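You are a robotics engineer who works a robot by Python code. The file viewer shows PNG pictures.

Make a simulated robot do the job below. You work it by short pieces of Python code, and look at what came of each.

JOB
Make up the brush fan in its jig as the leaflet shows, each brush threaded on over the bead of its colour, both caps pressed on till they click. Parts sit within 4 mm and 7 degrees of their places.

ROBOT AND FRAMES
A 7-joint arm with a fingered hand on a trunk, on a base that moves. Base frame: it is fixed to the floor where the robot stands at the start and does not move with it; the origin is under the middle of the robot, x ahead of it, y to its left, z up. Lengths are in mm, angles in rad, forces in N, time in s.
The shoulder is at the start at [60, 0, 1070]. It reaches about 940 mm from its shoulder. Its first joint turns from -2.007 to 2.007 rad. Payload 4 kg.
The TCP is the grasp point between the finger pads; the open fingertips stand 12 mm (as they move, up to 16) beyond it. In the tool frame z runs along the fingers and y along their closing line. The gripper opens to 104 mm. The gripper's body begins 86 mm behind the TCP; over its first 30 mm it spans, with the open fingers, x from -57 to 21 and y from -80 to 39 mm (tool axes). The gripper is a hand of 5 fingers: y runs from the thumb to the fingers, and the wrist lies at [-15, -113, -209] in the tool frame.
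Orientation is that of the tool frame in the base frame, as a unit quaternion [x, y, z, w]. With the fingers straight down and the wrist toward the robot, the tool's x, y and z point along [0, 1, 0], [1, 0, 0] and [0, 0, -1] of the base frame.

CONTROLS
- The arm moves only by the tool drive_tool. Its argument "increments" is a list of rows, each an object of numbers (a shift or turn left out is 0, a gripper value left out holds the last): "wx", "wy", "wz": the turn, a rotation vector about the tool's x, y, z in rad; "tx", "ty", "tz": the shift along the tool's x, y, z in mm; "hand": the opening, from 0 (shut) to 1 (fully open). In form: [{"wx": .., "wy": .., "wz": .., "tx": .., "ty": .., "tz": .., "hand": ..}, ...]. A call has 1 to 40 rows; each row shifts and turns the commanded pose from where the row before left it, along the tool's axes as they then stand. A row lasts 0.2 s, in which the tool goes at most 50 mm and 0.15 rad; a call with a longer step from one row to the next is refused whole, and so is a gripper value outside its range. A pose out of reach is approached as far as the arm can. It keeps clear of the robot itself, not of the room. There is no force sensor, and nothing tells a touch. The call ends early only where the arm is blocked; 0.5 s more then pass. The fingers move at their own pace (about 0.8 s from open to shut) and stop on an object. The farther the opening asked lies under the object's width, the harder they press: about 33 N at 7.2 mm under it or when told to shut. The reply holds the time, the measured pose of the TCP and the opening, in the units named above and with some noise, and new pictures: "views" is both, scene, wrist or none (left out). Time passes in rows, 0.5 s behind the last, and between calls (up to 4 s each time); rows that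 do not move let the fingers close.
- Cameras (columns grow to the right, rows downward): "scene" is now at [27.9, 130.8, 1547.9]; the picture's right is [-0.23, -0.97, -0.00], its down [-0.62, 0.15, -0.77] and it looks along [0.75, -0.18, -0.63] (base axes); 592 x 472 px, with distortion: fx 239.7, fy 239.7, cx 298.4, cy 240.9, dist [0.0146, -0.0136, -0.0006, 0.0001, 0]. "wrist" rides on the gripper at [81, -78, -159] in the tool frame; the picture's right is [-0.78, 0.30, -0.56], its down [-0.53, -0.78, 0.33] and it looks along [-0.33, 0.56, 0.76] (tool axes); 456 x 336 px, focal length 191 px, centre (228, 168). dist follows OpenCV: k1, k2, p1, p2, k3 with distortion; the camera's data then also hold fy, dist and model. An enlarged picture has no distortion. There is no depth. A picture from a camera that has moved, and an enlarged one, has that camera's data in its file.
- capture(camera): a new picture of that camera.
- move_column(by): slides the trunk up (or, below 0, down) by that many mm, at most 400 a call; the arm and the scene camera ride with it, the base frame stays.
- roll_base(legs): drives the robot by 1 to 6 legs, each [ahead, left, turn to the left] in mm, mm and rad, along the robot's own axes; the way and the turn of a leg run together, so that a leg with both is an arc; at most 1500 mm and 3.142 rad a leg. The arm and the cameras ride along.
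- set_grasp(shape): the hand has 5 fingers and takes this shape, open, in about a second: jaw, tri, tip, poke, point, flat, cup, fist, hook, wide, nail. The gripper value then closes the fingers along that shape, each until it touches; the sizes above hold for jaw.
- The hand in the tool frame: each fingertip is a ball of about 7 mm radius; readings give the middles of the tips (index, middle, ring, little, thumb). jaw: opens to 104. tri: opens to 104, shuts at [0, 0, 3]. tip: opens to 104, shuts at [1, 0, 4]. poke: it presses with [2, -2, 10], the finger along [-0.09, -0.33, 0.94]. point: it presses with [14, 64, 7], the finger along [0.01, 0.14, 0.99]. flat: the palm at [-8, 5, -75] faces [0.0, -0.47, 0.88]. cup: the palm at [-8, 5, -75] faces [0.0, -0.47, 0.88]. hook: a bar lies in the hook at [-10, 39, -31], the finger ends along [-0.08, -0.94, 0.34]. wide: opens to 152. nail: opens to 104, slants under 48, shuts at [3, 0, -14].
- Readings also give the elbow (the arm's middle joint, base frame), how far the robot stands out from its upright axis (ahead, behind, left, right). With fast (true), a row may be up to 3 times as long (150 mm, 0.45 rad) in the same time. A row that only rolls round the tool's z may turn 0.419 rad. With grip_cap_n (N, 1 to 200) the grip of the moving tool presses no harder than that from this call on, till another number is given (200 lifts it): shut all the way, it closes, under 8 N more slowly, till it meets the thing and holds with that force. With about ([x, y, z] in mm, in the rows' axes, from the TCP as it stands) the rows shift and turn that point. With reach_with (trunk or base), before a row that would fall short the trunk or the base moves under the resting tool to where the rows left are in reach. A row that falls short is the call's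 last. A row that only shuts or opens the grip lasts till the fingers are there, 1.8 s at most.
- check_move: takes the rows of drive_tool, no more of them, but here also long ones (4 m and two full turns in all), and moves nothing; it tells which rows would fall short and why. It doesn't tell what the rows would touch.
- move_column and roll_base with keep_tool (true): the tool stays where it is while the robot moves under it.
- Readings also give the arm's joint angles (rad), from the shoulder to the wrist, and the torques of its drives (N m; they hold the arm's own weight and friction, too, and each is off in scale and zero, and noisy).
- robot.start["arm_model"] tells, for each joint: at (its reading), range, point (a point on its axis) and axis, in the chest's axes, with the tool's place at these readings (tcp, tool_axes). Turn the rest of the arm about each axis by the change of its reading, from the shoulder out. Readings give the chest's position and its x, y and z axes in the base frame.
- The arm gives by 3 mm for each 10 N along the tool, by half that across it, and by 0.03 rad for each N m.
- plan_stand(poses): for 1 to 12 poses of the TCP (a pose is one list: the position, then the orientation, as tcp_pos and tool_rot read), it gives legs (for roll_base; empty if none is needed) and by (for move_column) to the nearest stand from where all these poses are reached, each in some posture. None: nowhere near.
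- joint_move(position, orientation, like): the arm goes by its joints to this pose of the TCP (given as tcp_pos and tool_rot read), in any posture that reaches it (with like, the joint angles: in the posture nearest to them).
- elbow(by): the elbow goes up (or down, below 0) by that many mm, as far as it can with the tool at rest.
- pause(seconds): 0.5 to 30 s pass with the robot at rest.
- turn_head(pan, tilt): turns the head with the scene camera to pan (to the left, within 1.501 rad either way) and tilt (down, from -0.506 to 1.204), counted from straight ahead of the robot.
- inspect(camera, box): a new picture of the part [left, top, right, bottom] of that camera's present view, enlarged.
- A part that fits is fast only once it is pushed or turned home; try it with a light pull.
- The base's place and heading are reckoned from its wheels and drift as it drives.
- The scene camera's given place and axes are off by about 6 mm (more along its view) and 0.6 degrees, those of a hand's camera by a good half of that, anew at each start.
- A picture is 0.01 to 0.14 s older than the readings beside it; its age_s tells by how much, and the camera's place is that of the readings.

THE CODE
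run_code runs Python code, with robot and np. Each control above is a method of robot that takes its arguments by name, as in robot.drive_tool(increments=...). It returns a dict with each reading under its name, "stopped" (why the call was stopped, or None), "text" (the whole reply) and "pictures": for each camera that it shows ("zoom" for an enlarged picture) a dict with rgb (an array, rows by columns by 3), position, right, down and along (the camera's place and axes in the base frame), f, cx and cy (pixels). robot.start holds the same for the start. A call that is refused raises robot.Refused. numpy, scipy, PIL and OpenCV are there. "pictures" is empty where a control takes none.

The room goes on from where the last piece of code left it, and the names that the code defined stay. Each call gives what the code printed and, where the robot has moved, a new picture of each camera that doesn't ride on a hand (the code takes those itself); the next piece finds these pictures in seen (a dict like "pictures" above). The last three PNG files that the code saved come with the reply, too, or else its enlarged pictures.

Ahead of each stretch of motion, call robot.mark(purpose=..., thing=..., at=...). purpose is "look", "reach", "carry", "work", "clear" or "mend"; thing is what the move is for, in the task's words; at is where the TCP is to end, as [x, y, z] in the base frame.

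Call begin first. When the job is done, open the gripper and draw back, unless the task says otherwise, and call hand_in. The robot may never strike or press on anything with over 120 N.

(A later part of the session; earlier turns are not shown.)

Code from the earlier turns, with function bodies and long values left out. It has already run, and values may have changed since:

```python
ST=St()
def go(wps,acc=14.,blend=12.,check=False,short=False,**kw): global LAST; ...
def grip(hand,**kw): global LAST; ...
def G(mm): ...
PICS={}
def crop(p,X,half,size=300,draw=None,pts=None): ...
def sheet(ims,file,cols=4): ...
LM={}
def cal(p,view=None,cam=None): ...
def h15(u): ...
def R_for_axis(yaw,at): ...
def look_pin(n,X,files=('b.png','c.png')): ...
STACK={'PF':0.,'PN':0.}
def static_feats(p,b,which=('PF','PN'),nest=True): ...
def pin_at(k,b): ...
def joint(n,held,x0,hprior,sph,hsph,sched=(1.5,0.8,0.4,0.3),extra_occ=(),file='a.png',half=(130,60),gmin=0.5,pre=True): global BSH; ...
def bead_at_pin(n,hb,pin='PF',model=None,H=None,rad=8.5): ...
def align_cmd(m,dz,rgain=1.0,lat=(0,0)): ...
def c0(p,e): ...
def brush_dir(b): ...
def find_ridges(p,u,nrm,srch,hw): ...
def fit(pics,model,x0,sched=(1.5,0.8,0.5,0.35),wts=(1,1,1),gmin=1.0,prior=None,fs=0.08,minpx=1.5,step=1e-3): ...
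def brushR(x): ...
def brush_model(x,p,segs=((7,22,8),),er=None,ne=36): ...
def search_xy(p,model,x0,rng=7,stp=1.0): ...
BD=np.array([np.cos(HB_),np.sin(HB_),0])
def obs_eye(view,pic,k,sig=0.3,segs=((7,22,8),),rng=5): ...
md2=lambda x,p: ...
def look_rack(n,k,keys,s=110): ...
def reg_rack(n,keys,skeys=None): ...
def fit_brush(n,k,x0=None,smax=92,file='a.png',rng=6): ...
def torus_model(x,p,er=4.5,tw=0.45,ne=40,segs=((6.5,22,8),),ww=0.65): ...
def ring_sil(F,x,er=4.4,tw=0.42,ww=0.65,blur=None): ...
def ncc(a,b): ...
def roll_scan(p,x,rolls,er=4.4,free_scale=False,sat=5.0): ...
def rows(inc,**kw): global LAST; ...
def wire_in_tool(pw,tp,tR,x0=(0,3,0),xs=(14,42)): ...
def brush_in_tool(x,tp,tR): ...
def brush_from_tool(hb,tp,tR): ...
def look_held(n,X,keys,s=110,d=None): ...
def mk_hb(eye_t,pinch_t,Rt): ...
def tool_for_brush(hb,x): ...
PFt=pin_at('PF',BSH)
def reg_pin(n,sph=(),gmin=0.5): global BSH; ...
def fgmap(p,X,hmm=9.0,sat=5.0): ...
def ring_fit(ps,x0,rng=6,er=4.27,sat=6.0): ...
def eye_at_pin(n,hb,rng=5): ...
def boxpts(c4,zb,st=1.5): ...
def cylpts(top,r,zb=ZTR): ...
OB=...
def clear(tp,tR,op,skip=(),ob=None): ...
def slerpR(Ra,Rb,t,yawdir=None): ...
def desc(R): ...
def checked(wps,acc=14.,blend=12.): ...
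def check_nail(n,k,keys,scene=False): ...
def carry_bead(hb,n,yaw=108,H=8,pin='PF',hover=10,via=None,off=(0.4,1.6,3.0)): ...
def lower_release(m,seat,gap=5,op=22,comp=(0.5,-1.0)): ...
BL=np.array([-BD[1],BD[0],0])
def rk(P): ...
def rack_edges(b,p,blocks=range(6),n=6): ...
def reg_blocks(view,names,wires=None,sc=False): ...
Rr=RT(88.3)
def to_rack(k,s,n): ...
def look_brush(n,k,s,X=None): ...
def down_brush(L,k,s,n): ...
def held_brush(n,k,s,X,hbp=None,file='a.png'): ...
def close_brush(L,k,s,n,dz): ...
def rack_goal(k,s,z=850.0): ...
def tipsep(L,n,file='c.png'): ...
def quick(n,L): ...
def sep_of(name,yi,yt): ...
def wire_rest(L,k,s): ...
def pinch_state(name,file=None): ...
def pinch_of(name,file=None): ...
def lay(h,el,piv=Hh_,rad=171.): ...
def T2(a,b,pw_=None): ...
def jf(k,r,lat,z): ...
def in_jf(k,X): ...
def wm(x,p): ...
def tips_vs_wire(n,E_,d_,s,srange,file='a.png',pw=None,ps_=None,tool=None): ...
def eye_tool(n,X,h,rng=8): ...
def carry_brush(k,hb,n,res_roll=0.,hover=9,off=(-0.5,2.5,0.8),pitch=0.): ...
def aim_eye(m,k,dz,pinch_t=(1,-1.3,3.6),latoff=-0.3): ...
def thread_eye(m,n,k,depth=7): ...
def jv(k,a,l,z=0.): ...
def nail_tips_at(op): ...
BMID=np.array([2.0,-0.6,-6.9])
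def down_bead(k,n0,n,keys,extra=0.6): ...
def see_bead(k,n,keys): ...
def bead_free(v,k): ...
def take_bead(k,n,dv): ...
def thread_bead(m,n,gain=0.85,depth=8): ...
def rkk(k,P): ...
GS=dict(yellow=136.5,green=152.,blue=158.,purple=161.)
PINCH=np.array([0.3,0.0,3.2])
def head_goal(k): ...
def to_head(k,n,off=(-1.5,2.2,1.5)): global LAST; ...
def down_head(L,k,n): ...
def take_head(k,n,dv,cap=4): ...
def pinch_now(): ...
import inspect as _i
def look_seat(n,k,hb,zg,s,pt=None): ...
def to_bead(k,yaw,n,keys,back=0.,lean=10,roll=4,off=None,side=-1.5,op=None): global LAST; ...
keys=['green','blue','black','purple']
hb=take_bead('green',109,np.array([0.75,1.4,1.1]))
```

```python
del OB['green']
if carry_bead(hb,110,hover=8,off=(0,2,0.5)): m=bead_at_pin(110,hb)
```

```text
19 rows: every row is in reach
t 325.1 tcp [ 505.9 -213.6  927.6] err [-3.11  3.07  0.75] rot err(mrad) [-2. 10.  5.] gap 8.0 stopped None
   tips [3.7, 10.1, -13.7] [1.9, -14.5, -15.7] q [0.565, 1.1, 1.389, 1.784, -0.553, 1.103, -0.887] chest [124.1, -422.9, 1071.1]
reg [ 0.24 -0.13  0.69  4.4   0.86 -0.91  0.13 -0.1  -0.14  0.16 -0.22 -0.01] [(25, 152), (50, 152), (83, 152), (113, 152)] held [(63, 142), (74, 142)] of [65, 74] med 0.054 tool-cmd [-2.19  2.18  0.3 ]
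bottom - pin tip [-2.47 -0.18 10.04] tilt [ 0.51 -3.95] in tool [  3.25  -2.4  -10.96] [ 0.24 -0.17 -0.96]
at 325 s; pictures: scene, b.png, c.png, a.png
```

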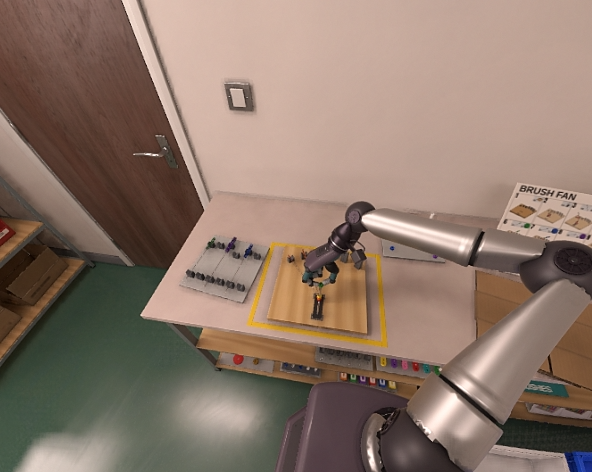

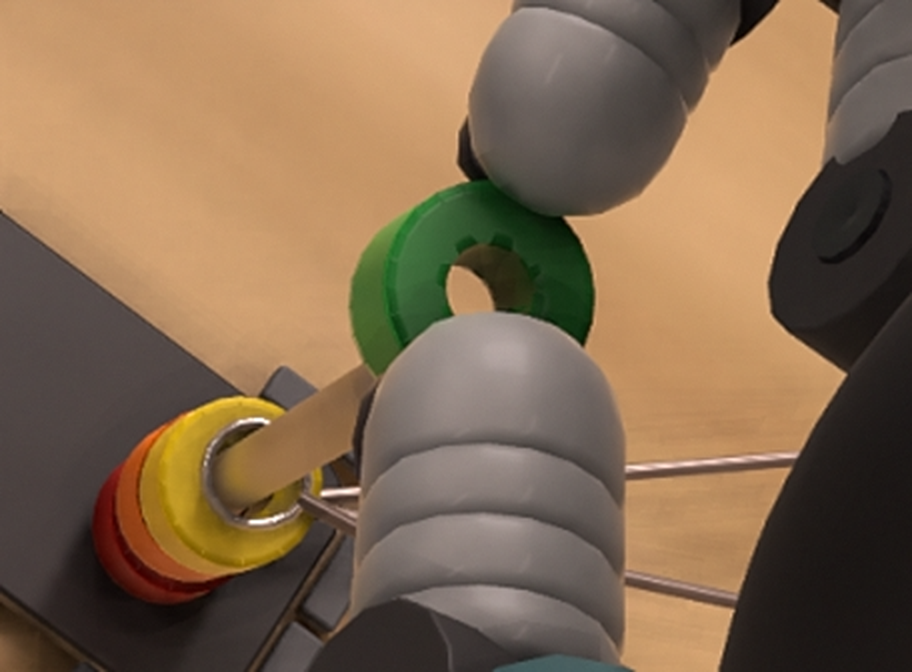

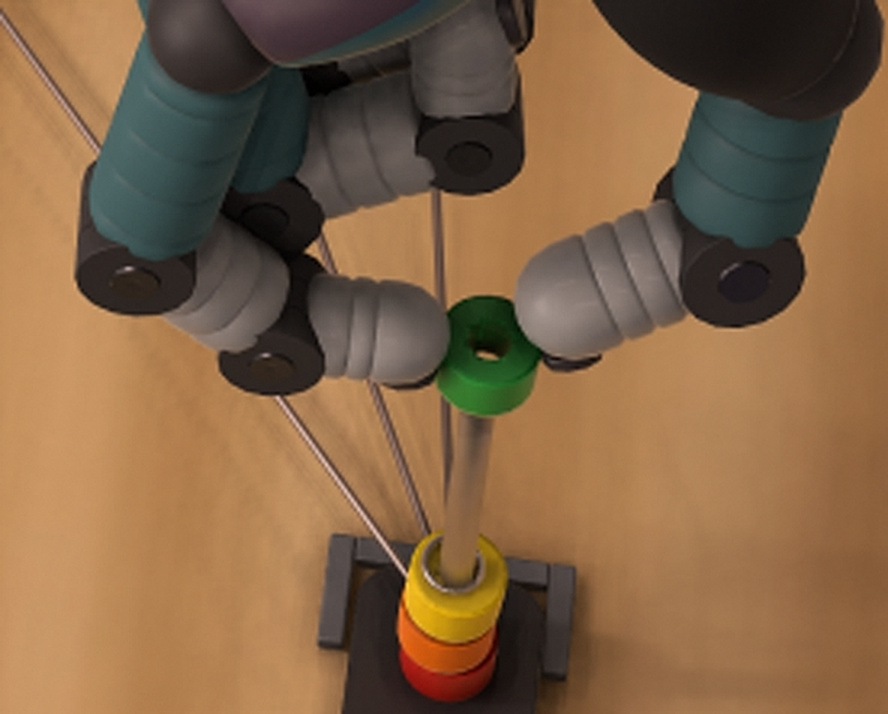

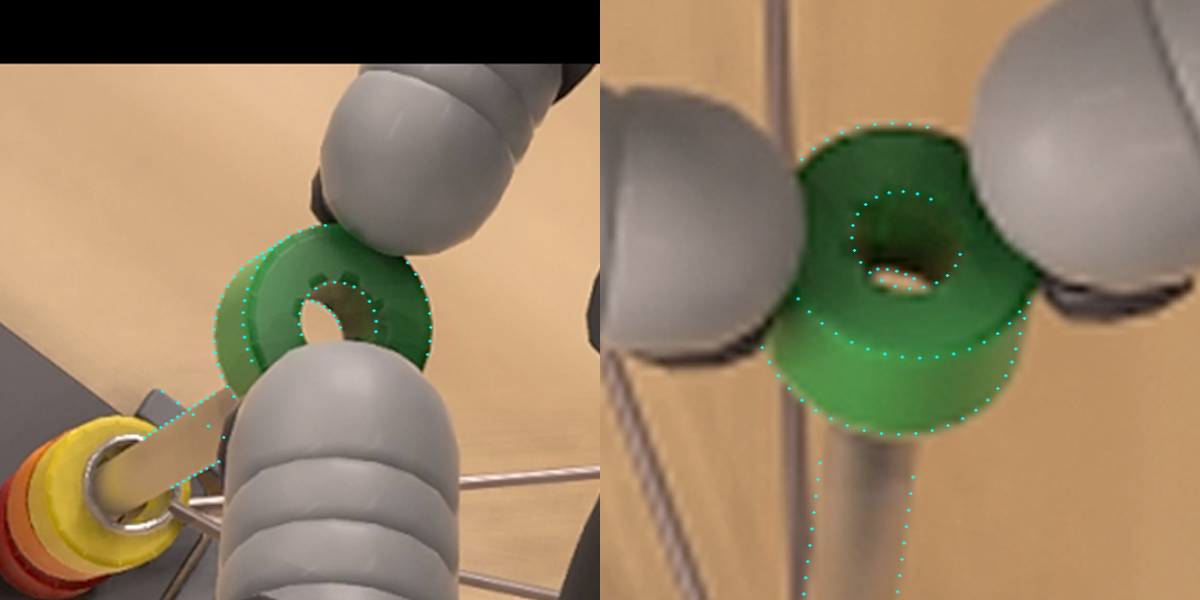

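```python
pc,Rc=align_cmd(m,2.8,rgain=0.85); go(dict(p=pc,R=Rc,v=10.)); look_pin(111,m['pin']+[0,0,5]); m=bead_at_pin(111,m['hb'])
```

```text
t 326.3 tcp [ 508.9 -214.5  920.4] err [-2.61  2.21  0.82] rot err(mrad) [ 4.  9. 11.] gap 8.0 stopped None
   tips [3.7, 10.1, -13.7] [1.9, -14.5, -15.7] q [0.52, 1.084, 1.354, 1.766, -0.574, 1.114, -0.867] chest [124.1, -422.8, 1071.1]
reg [ 0.14 -1.6   0.71  3.57  1.08 -0.97  0.15 -0.07 -0.17  0.21 -0.24 -0.01] [(14, 152), (51, 152), (82, 152), (114, 152)] held [(60, 142), (73, 142)] of [65, 75] med 0.074 tool-cmd [-1.3   2.33  0.26]
bottom - pin tip [0.88 0.27 2.19] tilt [-0.13 -0.98] in tool [  3.04  -2.21 -10.44] [ 0.24 -0.17 -0.96]
at 326 s; pictures: scene, b.png, c.png, a.png
```

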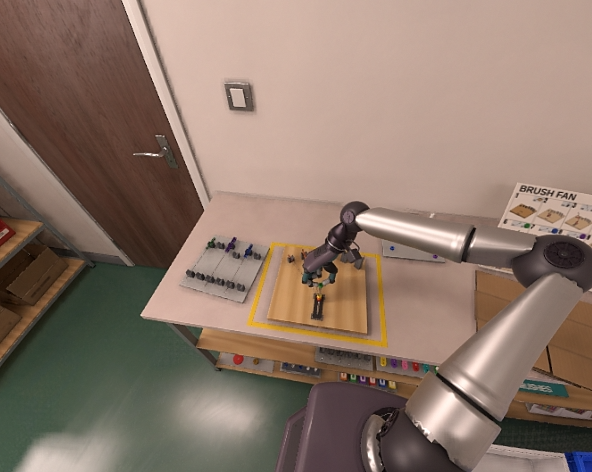

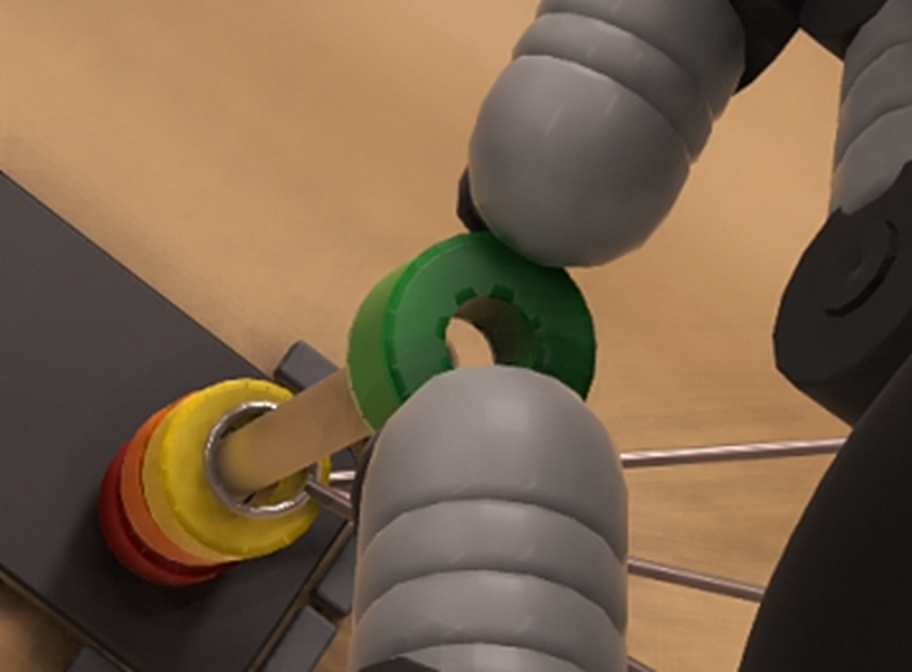

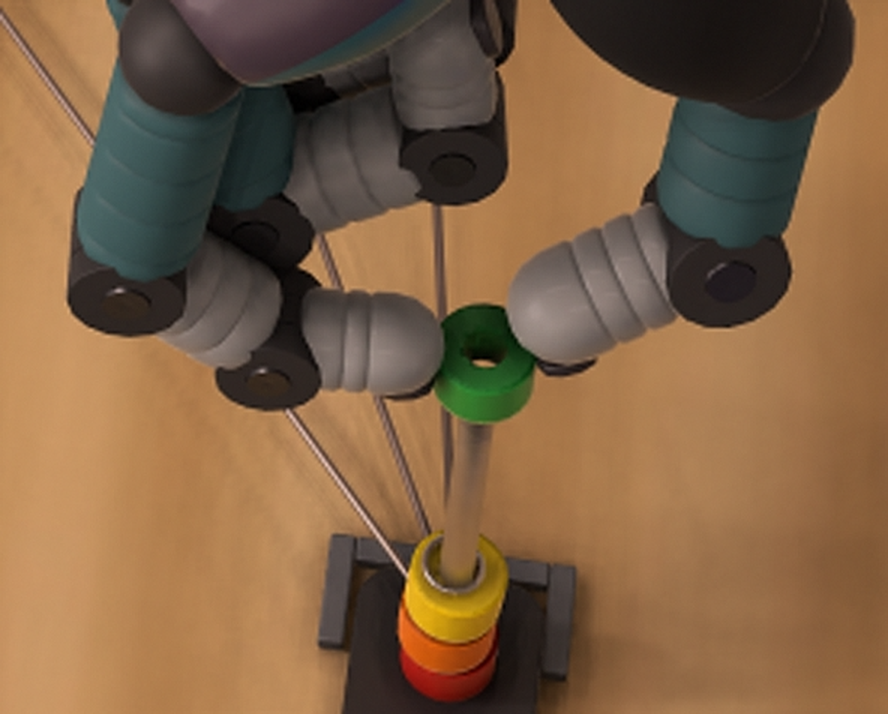

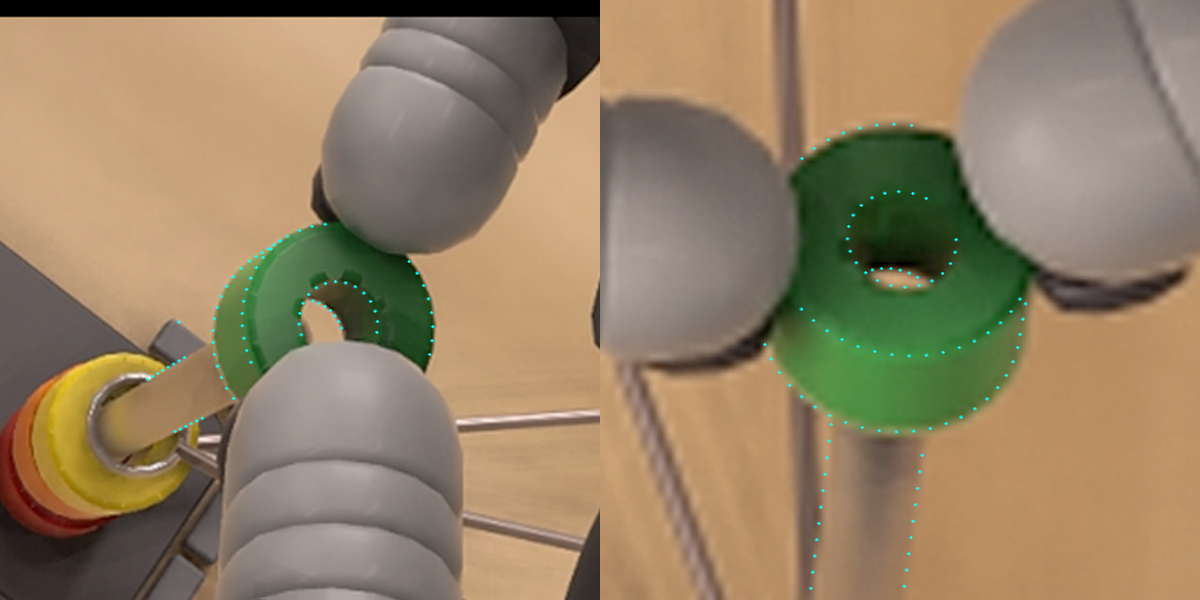

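```python
m=thread_bead(m,112)
```

```text
t 327.5 tcp [ 510.5 -214.4  910.4] err [-0.26  2.54  1.01] rot err(mrad) [ 4.  9. 11.] gap 8.0 stopped None
   tips [3.7, 10.1, -13.7] [1.9, -14.5, -15.7] q [0.517, 1.096, 1.335, 1.773, -0.586, 1.094, -0.873] chest [124.1, -422.8, 1071.1]
reg [-1.08 -0.57 -1.19  2.04  0.22  1.69  0.16 -0.1  -0.24  0.24 -0.32  0.08] [(0, 152), (44, 152), (72, 152), (101, 152)] held [(35, 142), (76, 142)] of [65, 82] med 0.057 tool-cmd [-0.92  1.11  2.  ]
bottom - pin tip [ 0.73 -0.75 -9.05] tilt [-0.75  0.45] in tool [ 2.08 -1.23 -7.93] [ 0.24 -0.15 -0.96]
at 328 s; pictures: scene, b.png, c.png, a.png
```

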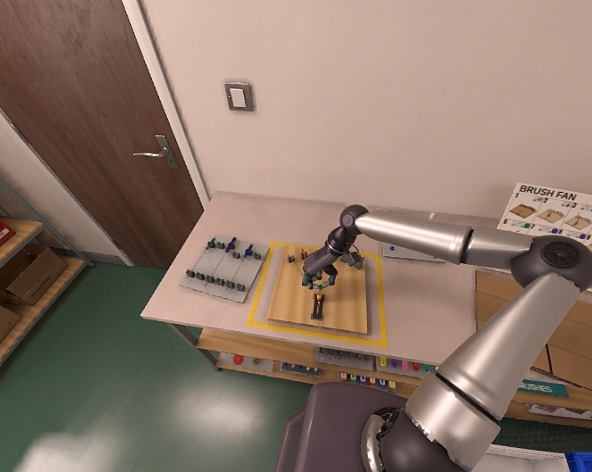

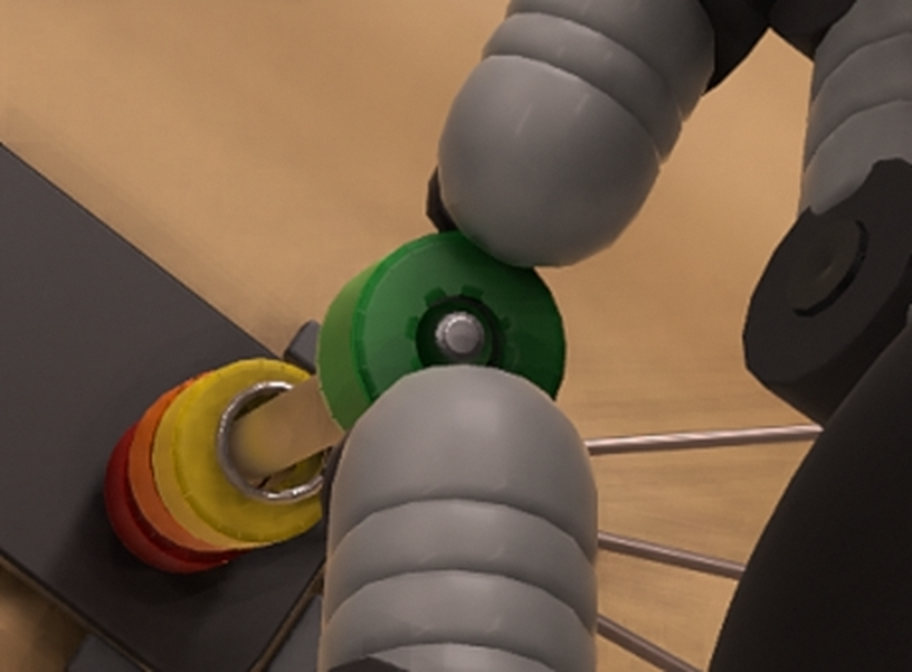

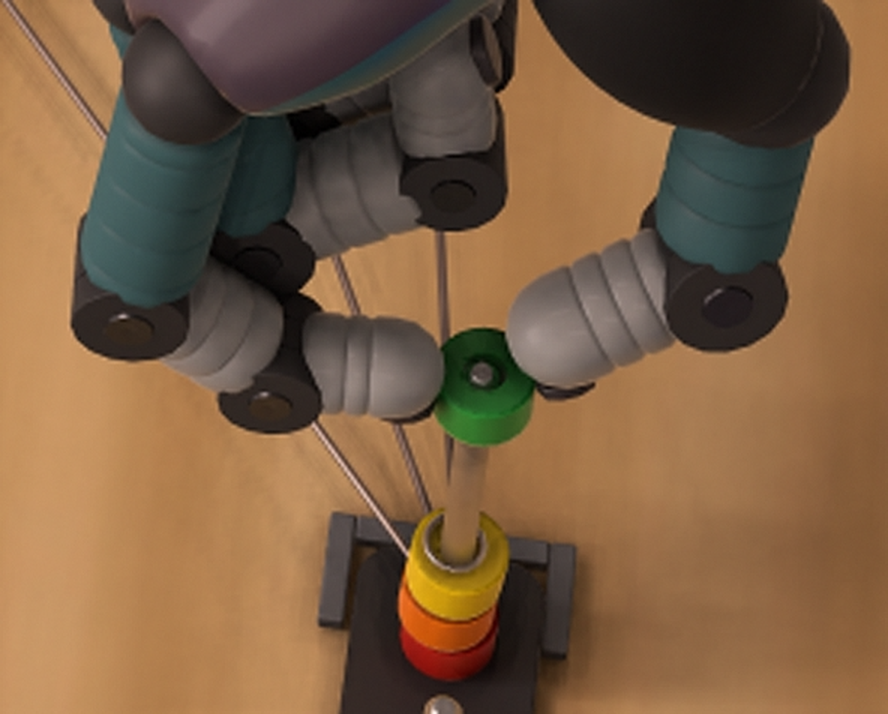

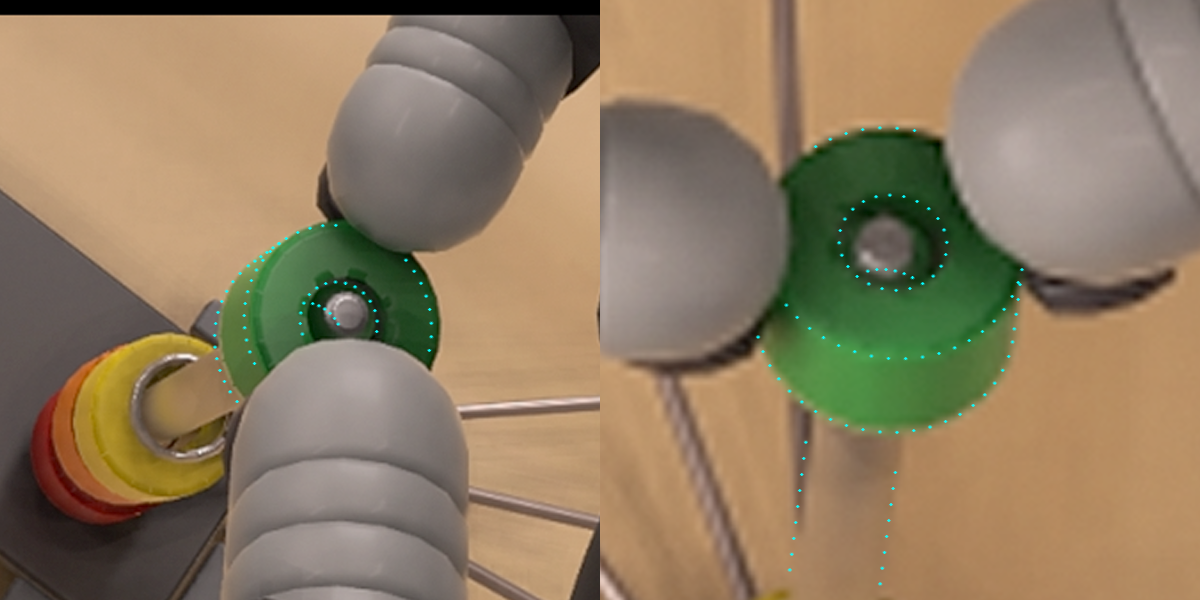

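```python
lower_release(m,844.2+STACK['PF'],comp=(0.3,-1.0))
robot.mark(purpose='clear',thing='green bead',at=[round(float(v),1) for v in ST.p]); grip(G(22)); STACK['PF']+=8
look_pin(113,np.r_[PFt[:2],880]); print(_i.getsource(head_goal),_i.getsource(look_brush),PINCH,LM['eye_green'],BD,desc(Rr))
```

```text
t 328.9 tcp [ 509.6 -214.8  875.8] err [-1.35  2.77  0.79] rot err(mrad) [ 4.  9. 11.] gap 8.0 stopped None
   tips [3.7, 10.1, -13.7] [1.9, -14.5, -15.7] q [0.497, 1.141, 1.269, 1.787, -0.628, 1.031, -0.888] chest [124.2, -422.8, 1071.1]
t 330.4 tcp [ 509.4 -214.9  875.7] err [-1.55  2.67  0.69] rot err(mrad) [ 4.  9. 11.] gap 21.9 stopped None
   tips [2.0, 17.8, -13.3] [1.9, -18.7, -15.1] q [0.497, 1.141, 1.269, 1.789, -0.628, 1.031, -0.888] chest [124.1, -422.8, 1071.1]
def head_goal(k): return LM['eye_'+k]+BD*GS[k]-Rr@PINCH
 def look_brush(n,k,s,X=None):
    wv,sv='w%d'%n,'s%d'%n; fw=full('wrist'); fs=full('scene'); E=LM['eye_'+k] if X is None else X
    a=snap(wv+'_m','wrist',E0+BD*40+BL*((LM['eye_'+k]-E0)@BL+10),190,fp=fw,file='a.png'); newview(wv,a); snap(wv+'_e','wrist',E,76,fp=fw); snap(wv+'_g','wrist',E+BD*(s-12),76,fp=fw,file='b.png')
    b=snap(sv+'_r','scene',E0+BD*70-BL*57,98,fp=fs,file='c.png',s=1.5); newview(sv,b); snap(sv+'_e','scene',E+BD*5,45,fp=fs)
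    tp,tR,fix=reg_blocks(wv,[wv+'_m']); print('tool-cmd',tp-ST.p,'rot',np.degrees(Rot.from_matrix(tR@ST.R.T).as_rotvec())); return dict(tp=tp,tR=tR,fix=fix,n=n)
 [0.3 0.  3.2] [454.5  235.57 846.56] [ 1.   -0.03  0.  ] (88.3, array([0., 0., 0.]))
at 330 s; pictures: scene, b.png, c.png
```

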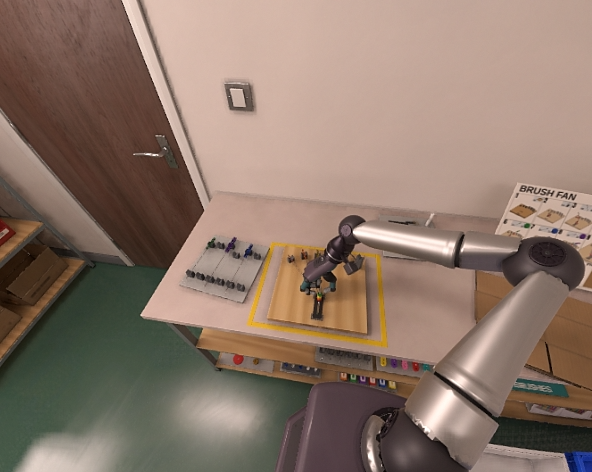

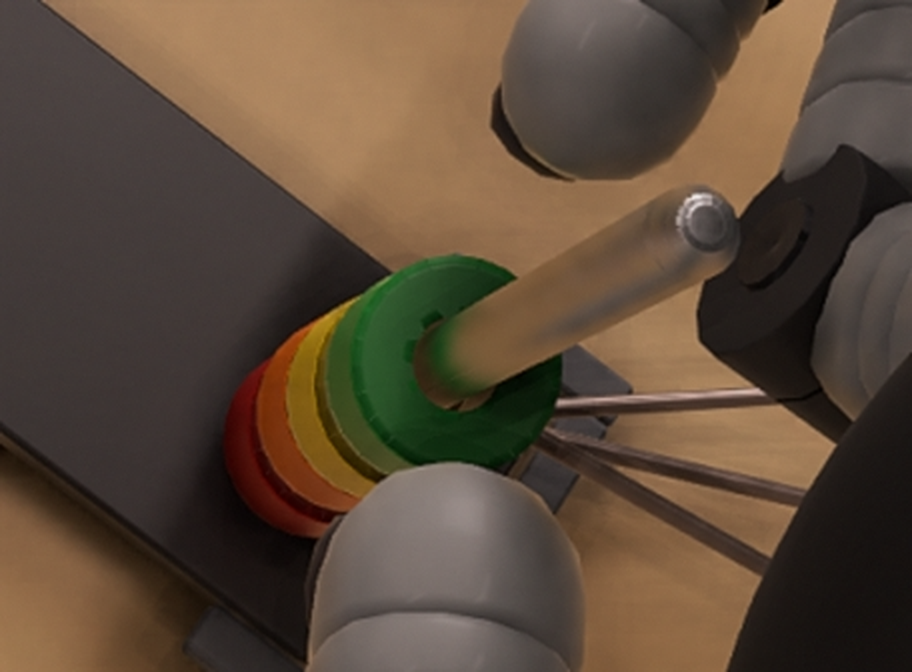

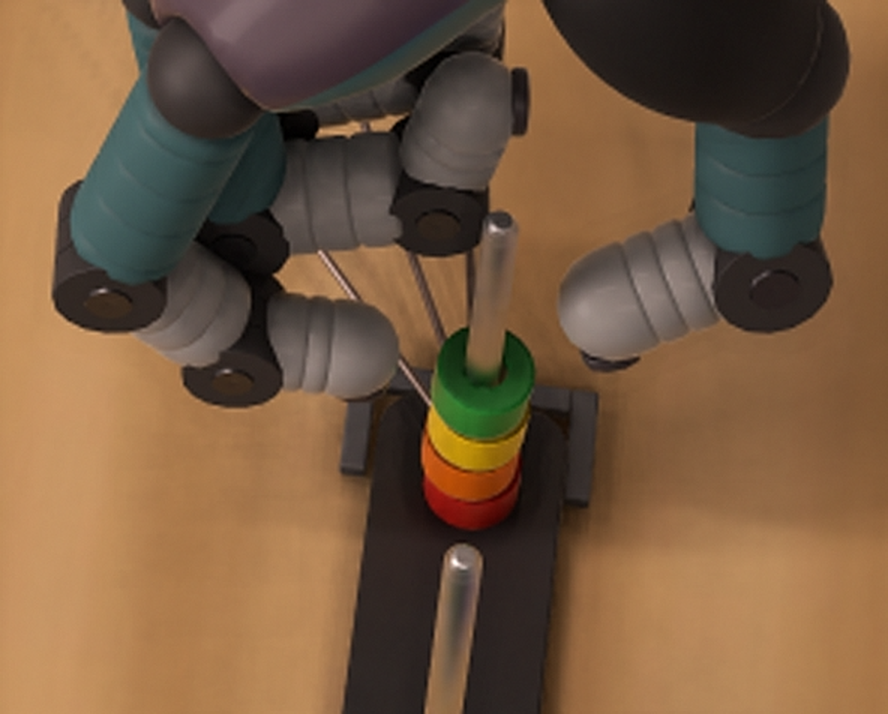

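```python
k='green'; L=to_head(k,114)
```

```text
18 rows: every row is in reach
t 335.0 tcp [603.5 230.5 894.3] err [-4.73  1.54  2.04] rot err(mrad) [ 4. 10.  6.] gap 21.9 stopped None
   tips [2.0, 17.8, -13.3] [1.9, -18.7, -15.1] q [-0.742, 1.442, 1.079, 0.319, -0.695, 0.995, -0.627] chest [124.3, -421.5, 1069.3]
reg [ 0.08  0.29  0.71 -2.45  0.71  3.29] [(103, 342)] tool [604.36 229.81 894.11]
tool-cmd [-3.87  0.85  1.84] rot [0.4  0.33 0.24]
at 337 s; pictures: scene, a.png, b.png, c.png
```

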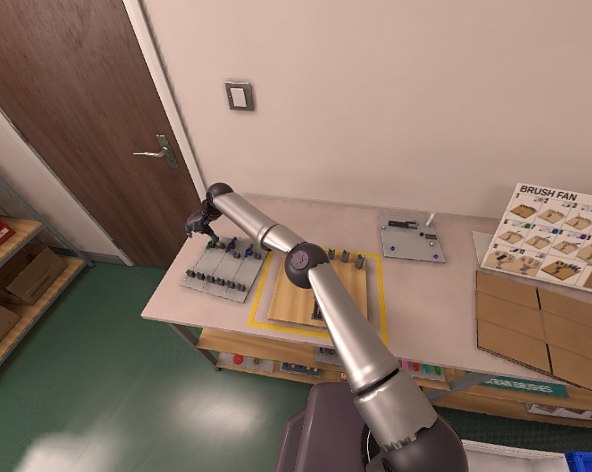

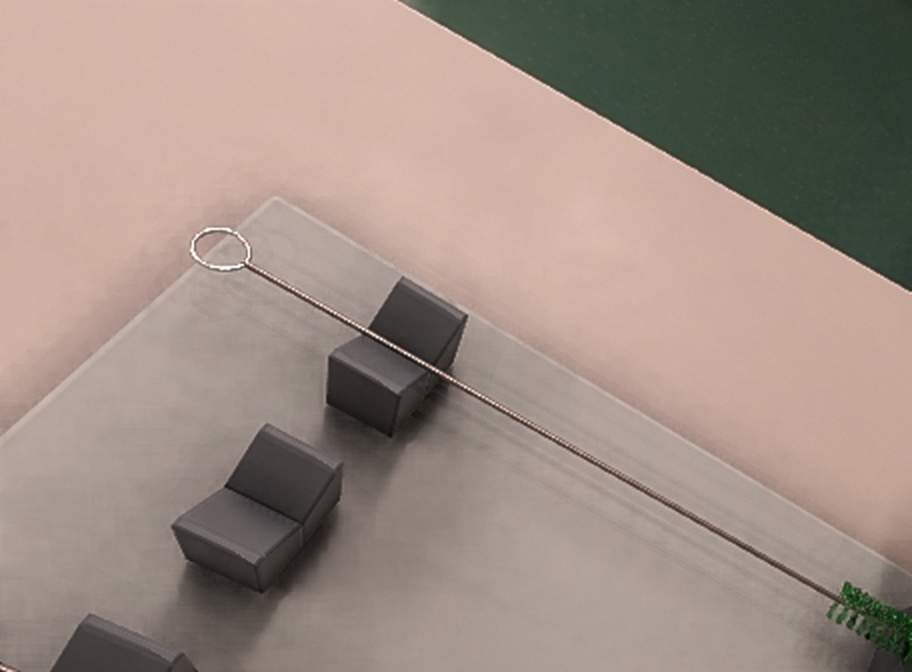

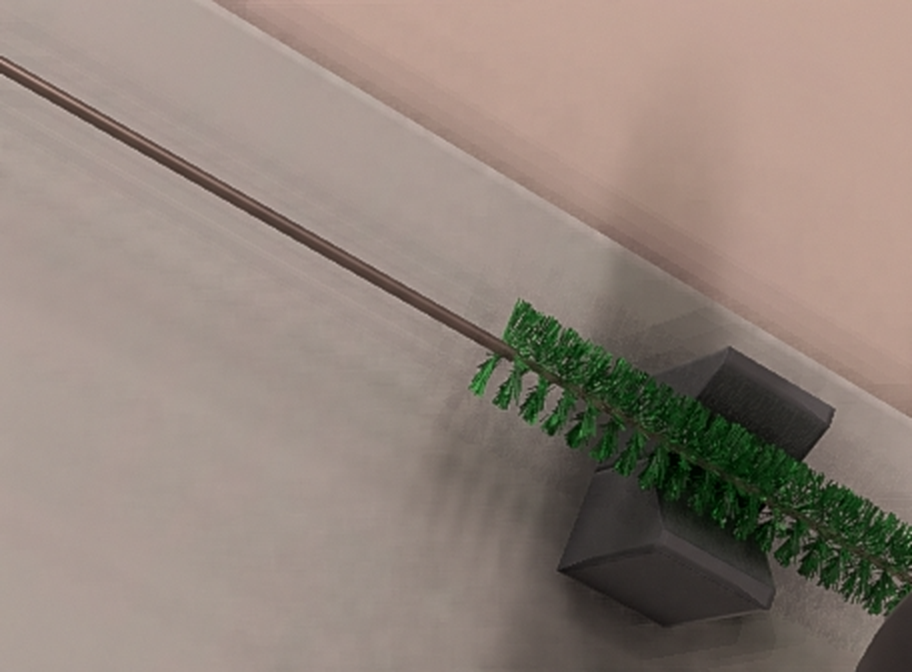

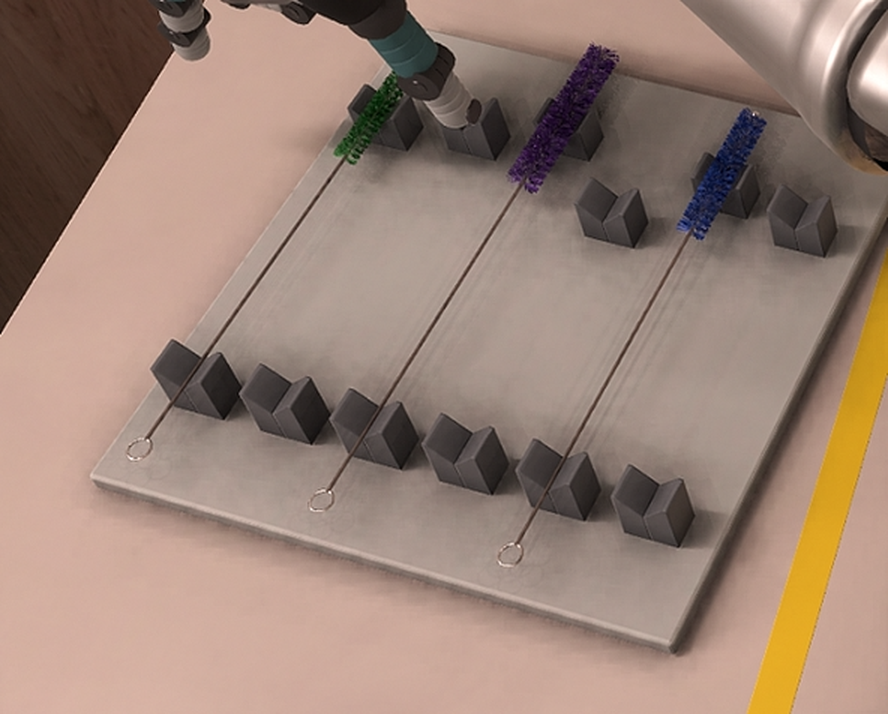

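```python
def show_head(L,k,file='a.png'):
    q=L['fix'](cal(PICS['w%d_g'%L['n']],'w%d'%L['n'])); E=LM['eye_'+k]
    X=np.vstack([[E+BD*s+BL*l for l in np.linspace(-9,9,19)] for s in (GS[k]-10,GS[k],GS[k]+10)]+[[E+BD*s for s in np.arange(GS[k]-50,GS[k]+30,2.)]])
    sheet([crop(q,E+BD*GS[k],200,700,draw=X)],file,1)
show_head(L,k)
```

```text
at 337 s; pictures: a.png
```

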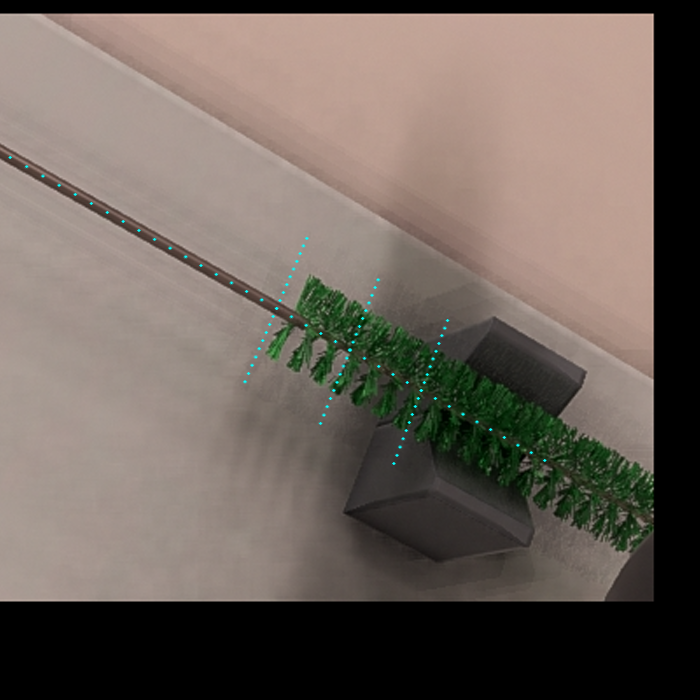

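```python
L,dv=down_head(L,k,115)
```

```text
t 341.4 tcp [604.6 233.9 850.8] err [-6.01  3.59  2.08] rot err(mrad) [ 4. 10.  6.] gap 21.1 stopped None
   tips [-0.1, 15.5, 2.9] [0.1, -17.9, 1.8] q [-0.756, 1.513, 1.07, 0.291, -0.682, 0.948, -0.665] chest [124.2, -421.4, 1069.3]
reg [-0.53  0.43  1.27 -1.57 -1.61  0.59] [(89, 342)] tool [605.33 232.31 849.39]
tool-cmd [-5.28  2.    0.67] rot [0.41 0.39 0.28]
to go (tool) [-1.46 -1.13 -0.39] [-0.1, 15.5, 2.9] [0.1, -17.9, 1.8]
at 341 s; pictures: scene, a.png, b.png, c.png
```

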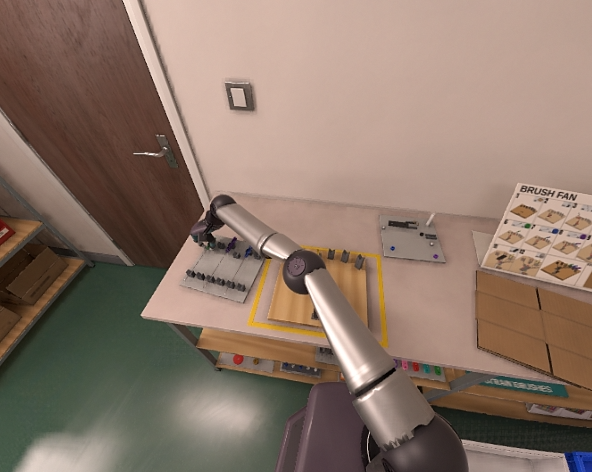

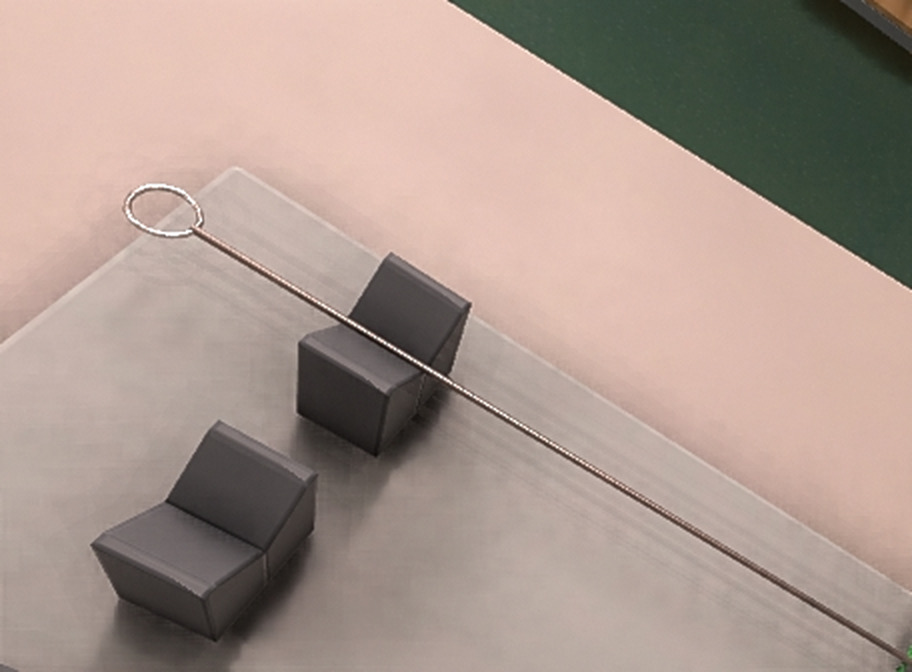

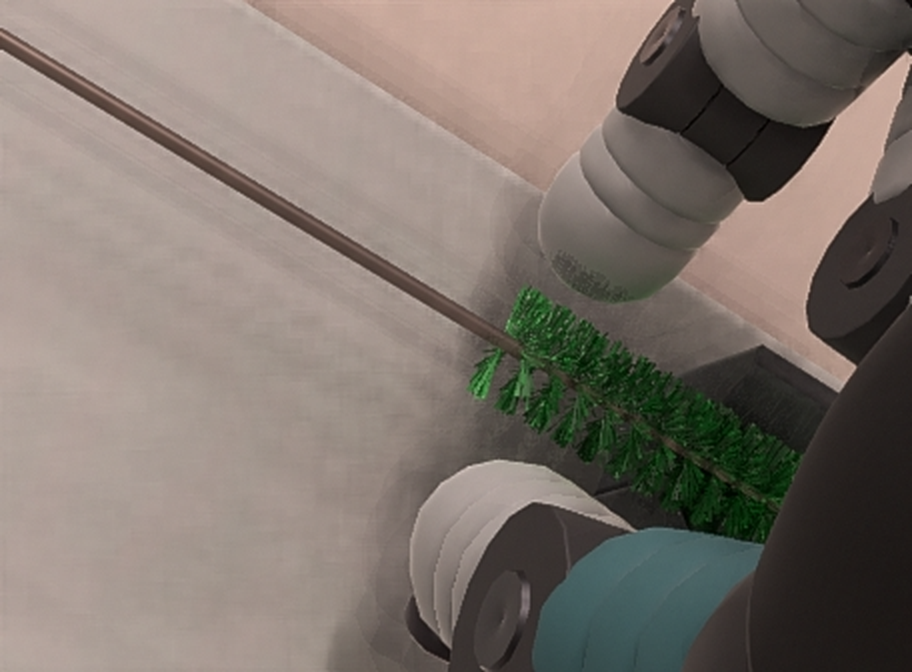

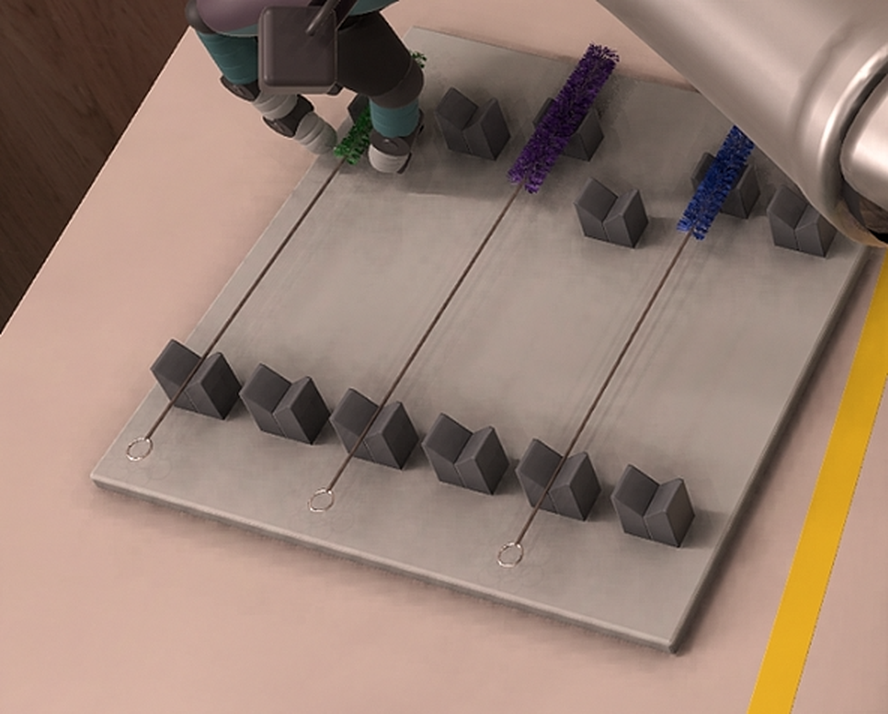

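```python
hb=take_head(k,116,np.array([-1.4,-0.9,-0.2])); print(hb[0],pinch_now())
```

```text
t 343.1 tcp [605.7 231.1 850.2] err [-6.28  1.73  1.28] rot err(mrad) [ 4. 10.  6.] gap 4.9 stopped None
   tips [1.6, 10.1, 4.8] [0.0, -9.5, 3.2] q [-0.756, 1.515, 1.072, 0.284, -0.681, 0.949, -0.67] chest [124.2, -421.4, 1069.3]
[[1.6, 10.1, 4.8], [-8.3, -2.7, -53.0], [-25.0, -7.5, -59.5], [-36.1, -6.7, -65.8], [0.0, -9.5, 3.2]]
t 344.4 tcp [607.4 232.3 872.8] err [-4.58  2.93  1.88] rot err(mrad) [ 4. 10.  6.] gap 4.0 stopped None
   tips [1.6, 10.1, 4.8] [0.1, -9.1, 2.4] q [-0.754, 1.482, 1.065, 0.286, -0.675, 0.979, -0.658] chest [124.2, -421.4, 1069.3]
ring [453.9  237.51 869.2 ] roll 3.4 ncc [np.float64(0.77), np.float64(0.47)] rays [0.56, 0.56]
t 344.4 eye in tool [152.51   3.     5.2 ] on the plane z=5 [152.42   2.9 ]
[152.51   3.     5.2 ] [0.85 1.05 3.4 ]
at 344 s; pictures: scene, a.png, b.png, c.png
```

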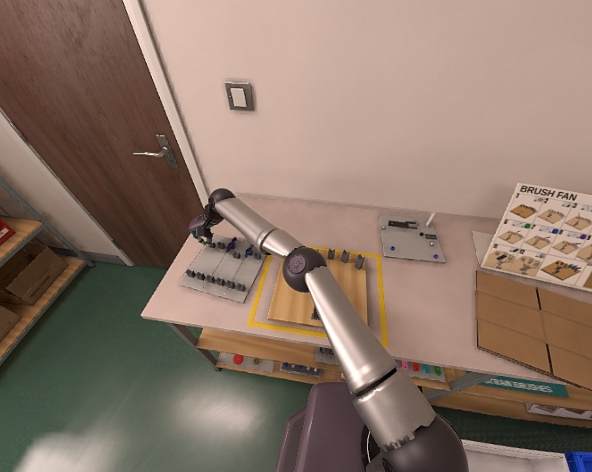

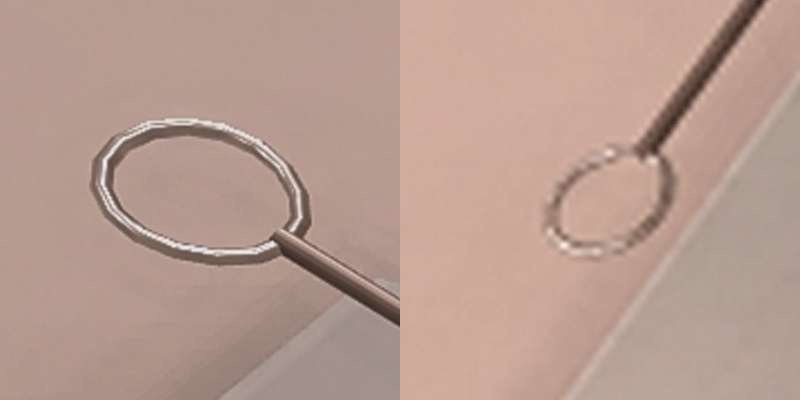

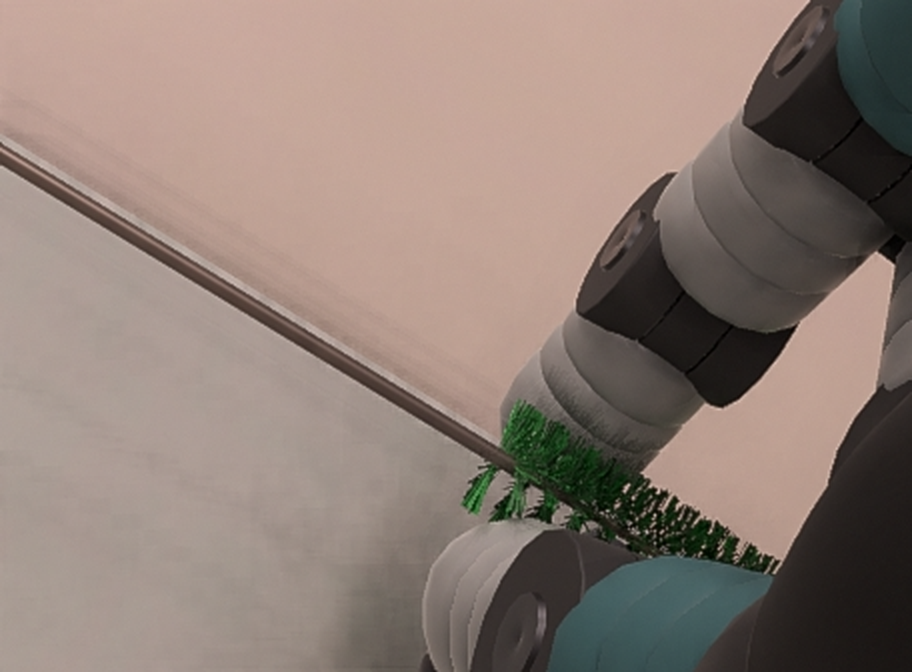

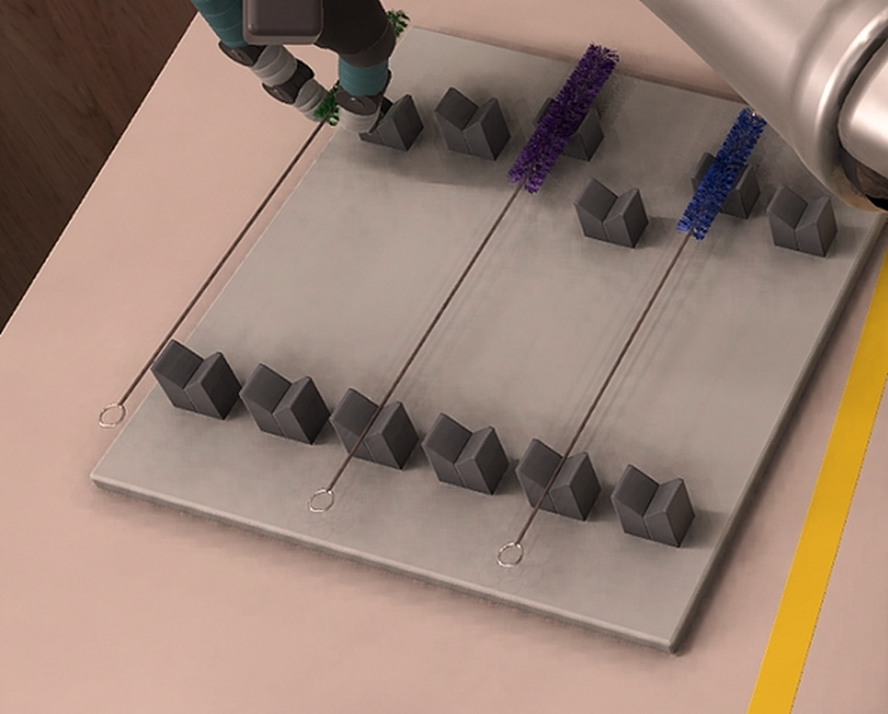

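```python
hb=mk_hb(hb[0],pinch_now(),hb[1])
if carry_brush(k,hb,117,hover=8,off=(-1.8,0.5,1.7)): m=eye_at_pin(117,hb,rng=10); print(in_jf(k,m['tp']+m['tR']@pinch_now()))
```

```text
tool at jig [ 661.56 -219.67  932.27] (89.34160142638446, array([0.72, 3.16, 0.04]))
20 rows: every row is in reach
t 349.2 tcp [ 662.9 -217.7  930.5] err [-0.46  2.47 -0.07] rot err(mrad) [5. 9. 8.] gap 4.9 stopped None
   tips [0.4, 9.0, 2.8] [0.1, -9.1, 2.4] q [0.531, 1.133, 1.304, 1.496, -0.625, 0.951, -0.894] chest [124.3, -422.9, 1070.4]
reg [-0.75  1.42  0.14  1.29  3.3   3.54  0.2  -0.04 -0.49  0.18 -0.24  0.06] [(49, 152), (68, 152), (106, 152), (128, 152)] tool-cmd [-0.27  1.48  2.27]
ring [ 510.29 -216.82  928.97] roll -6.2 ncc [np.float64(0.81), np.float64(0.59)] rays [0.04, 0.04]
eye - pin tip [ 1.32 -1.79  8.14] eye in tool [152.72   0.86   6.2 ] expected [152.51   3.     5.2 ]
[153.84   0.42 929.42]
at 349 s; pictures: scene, b.png, c.png, a.png
```

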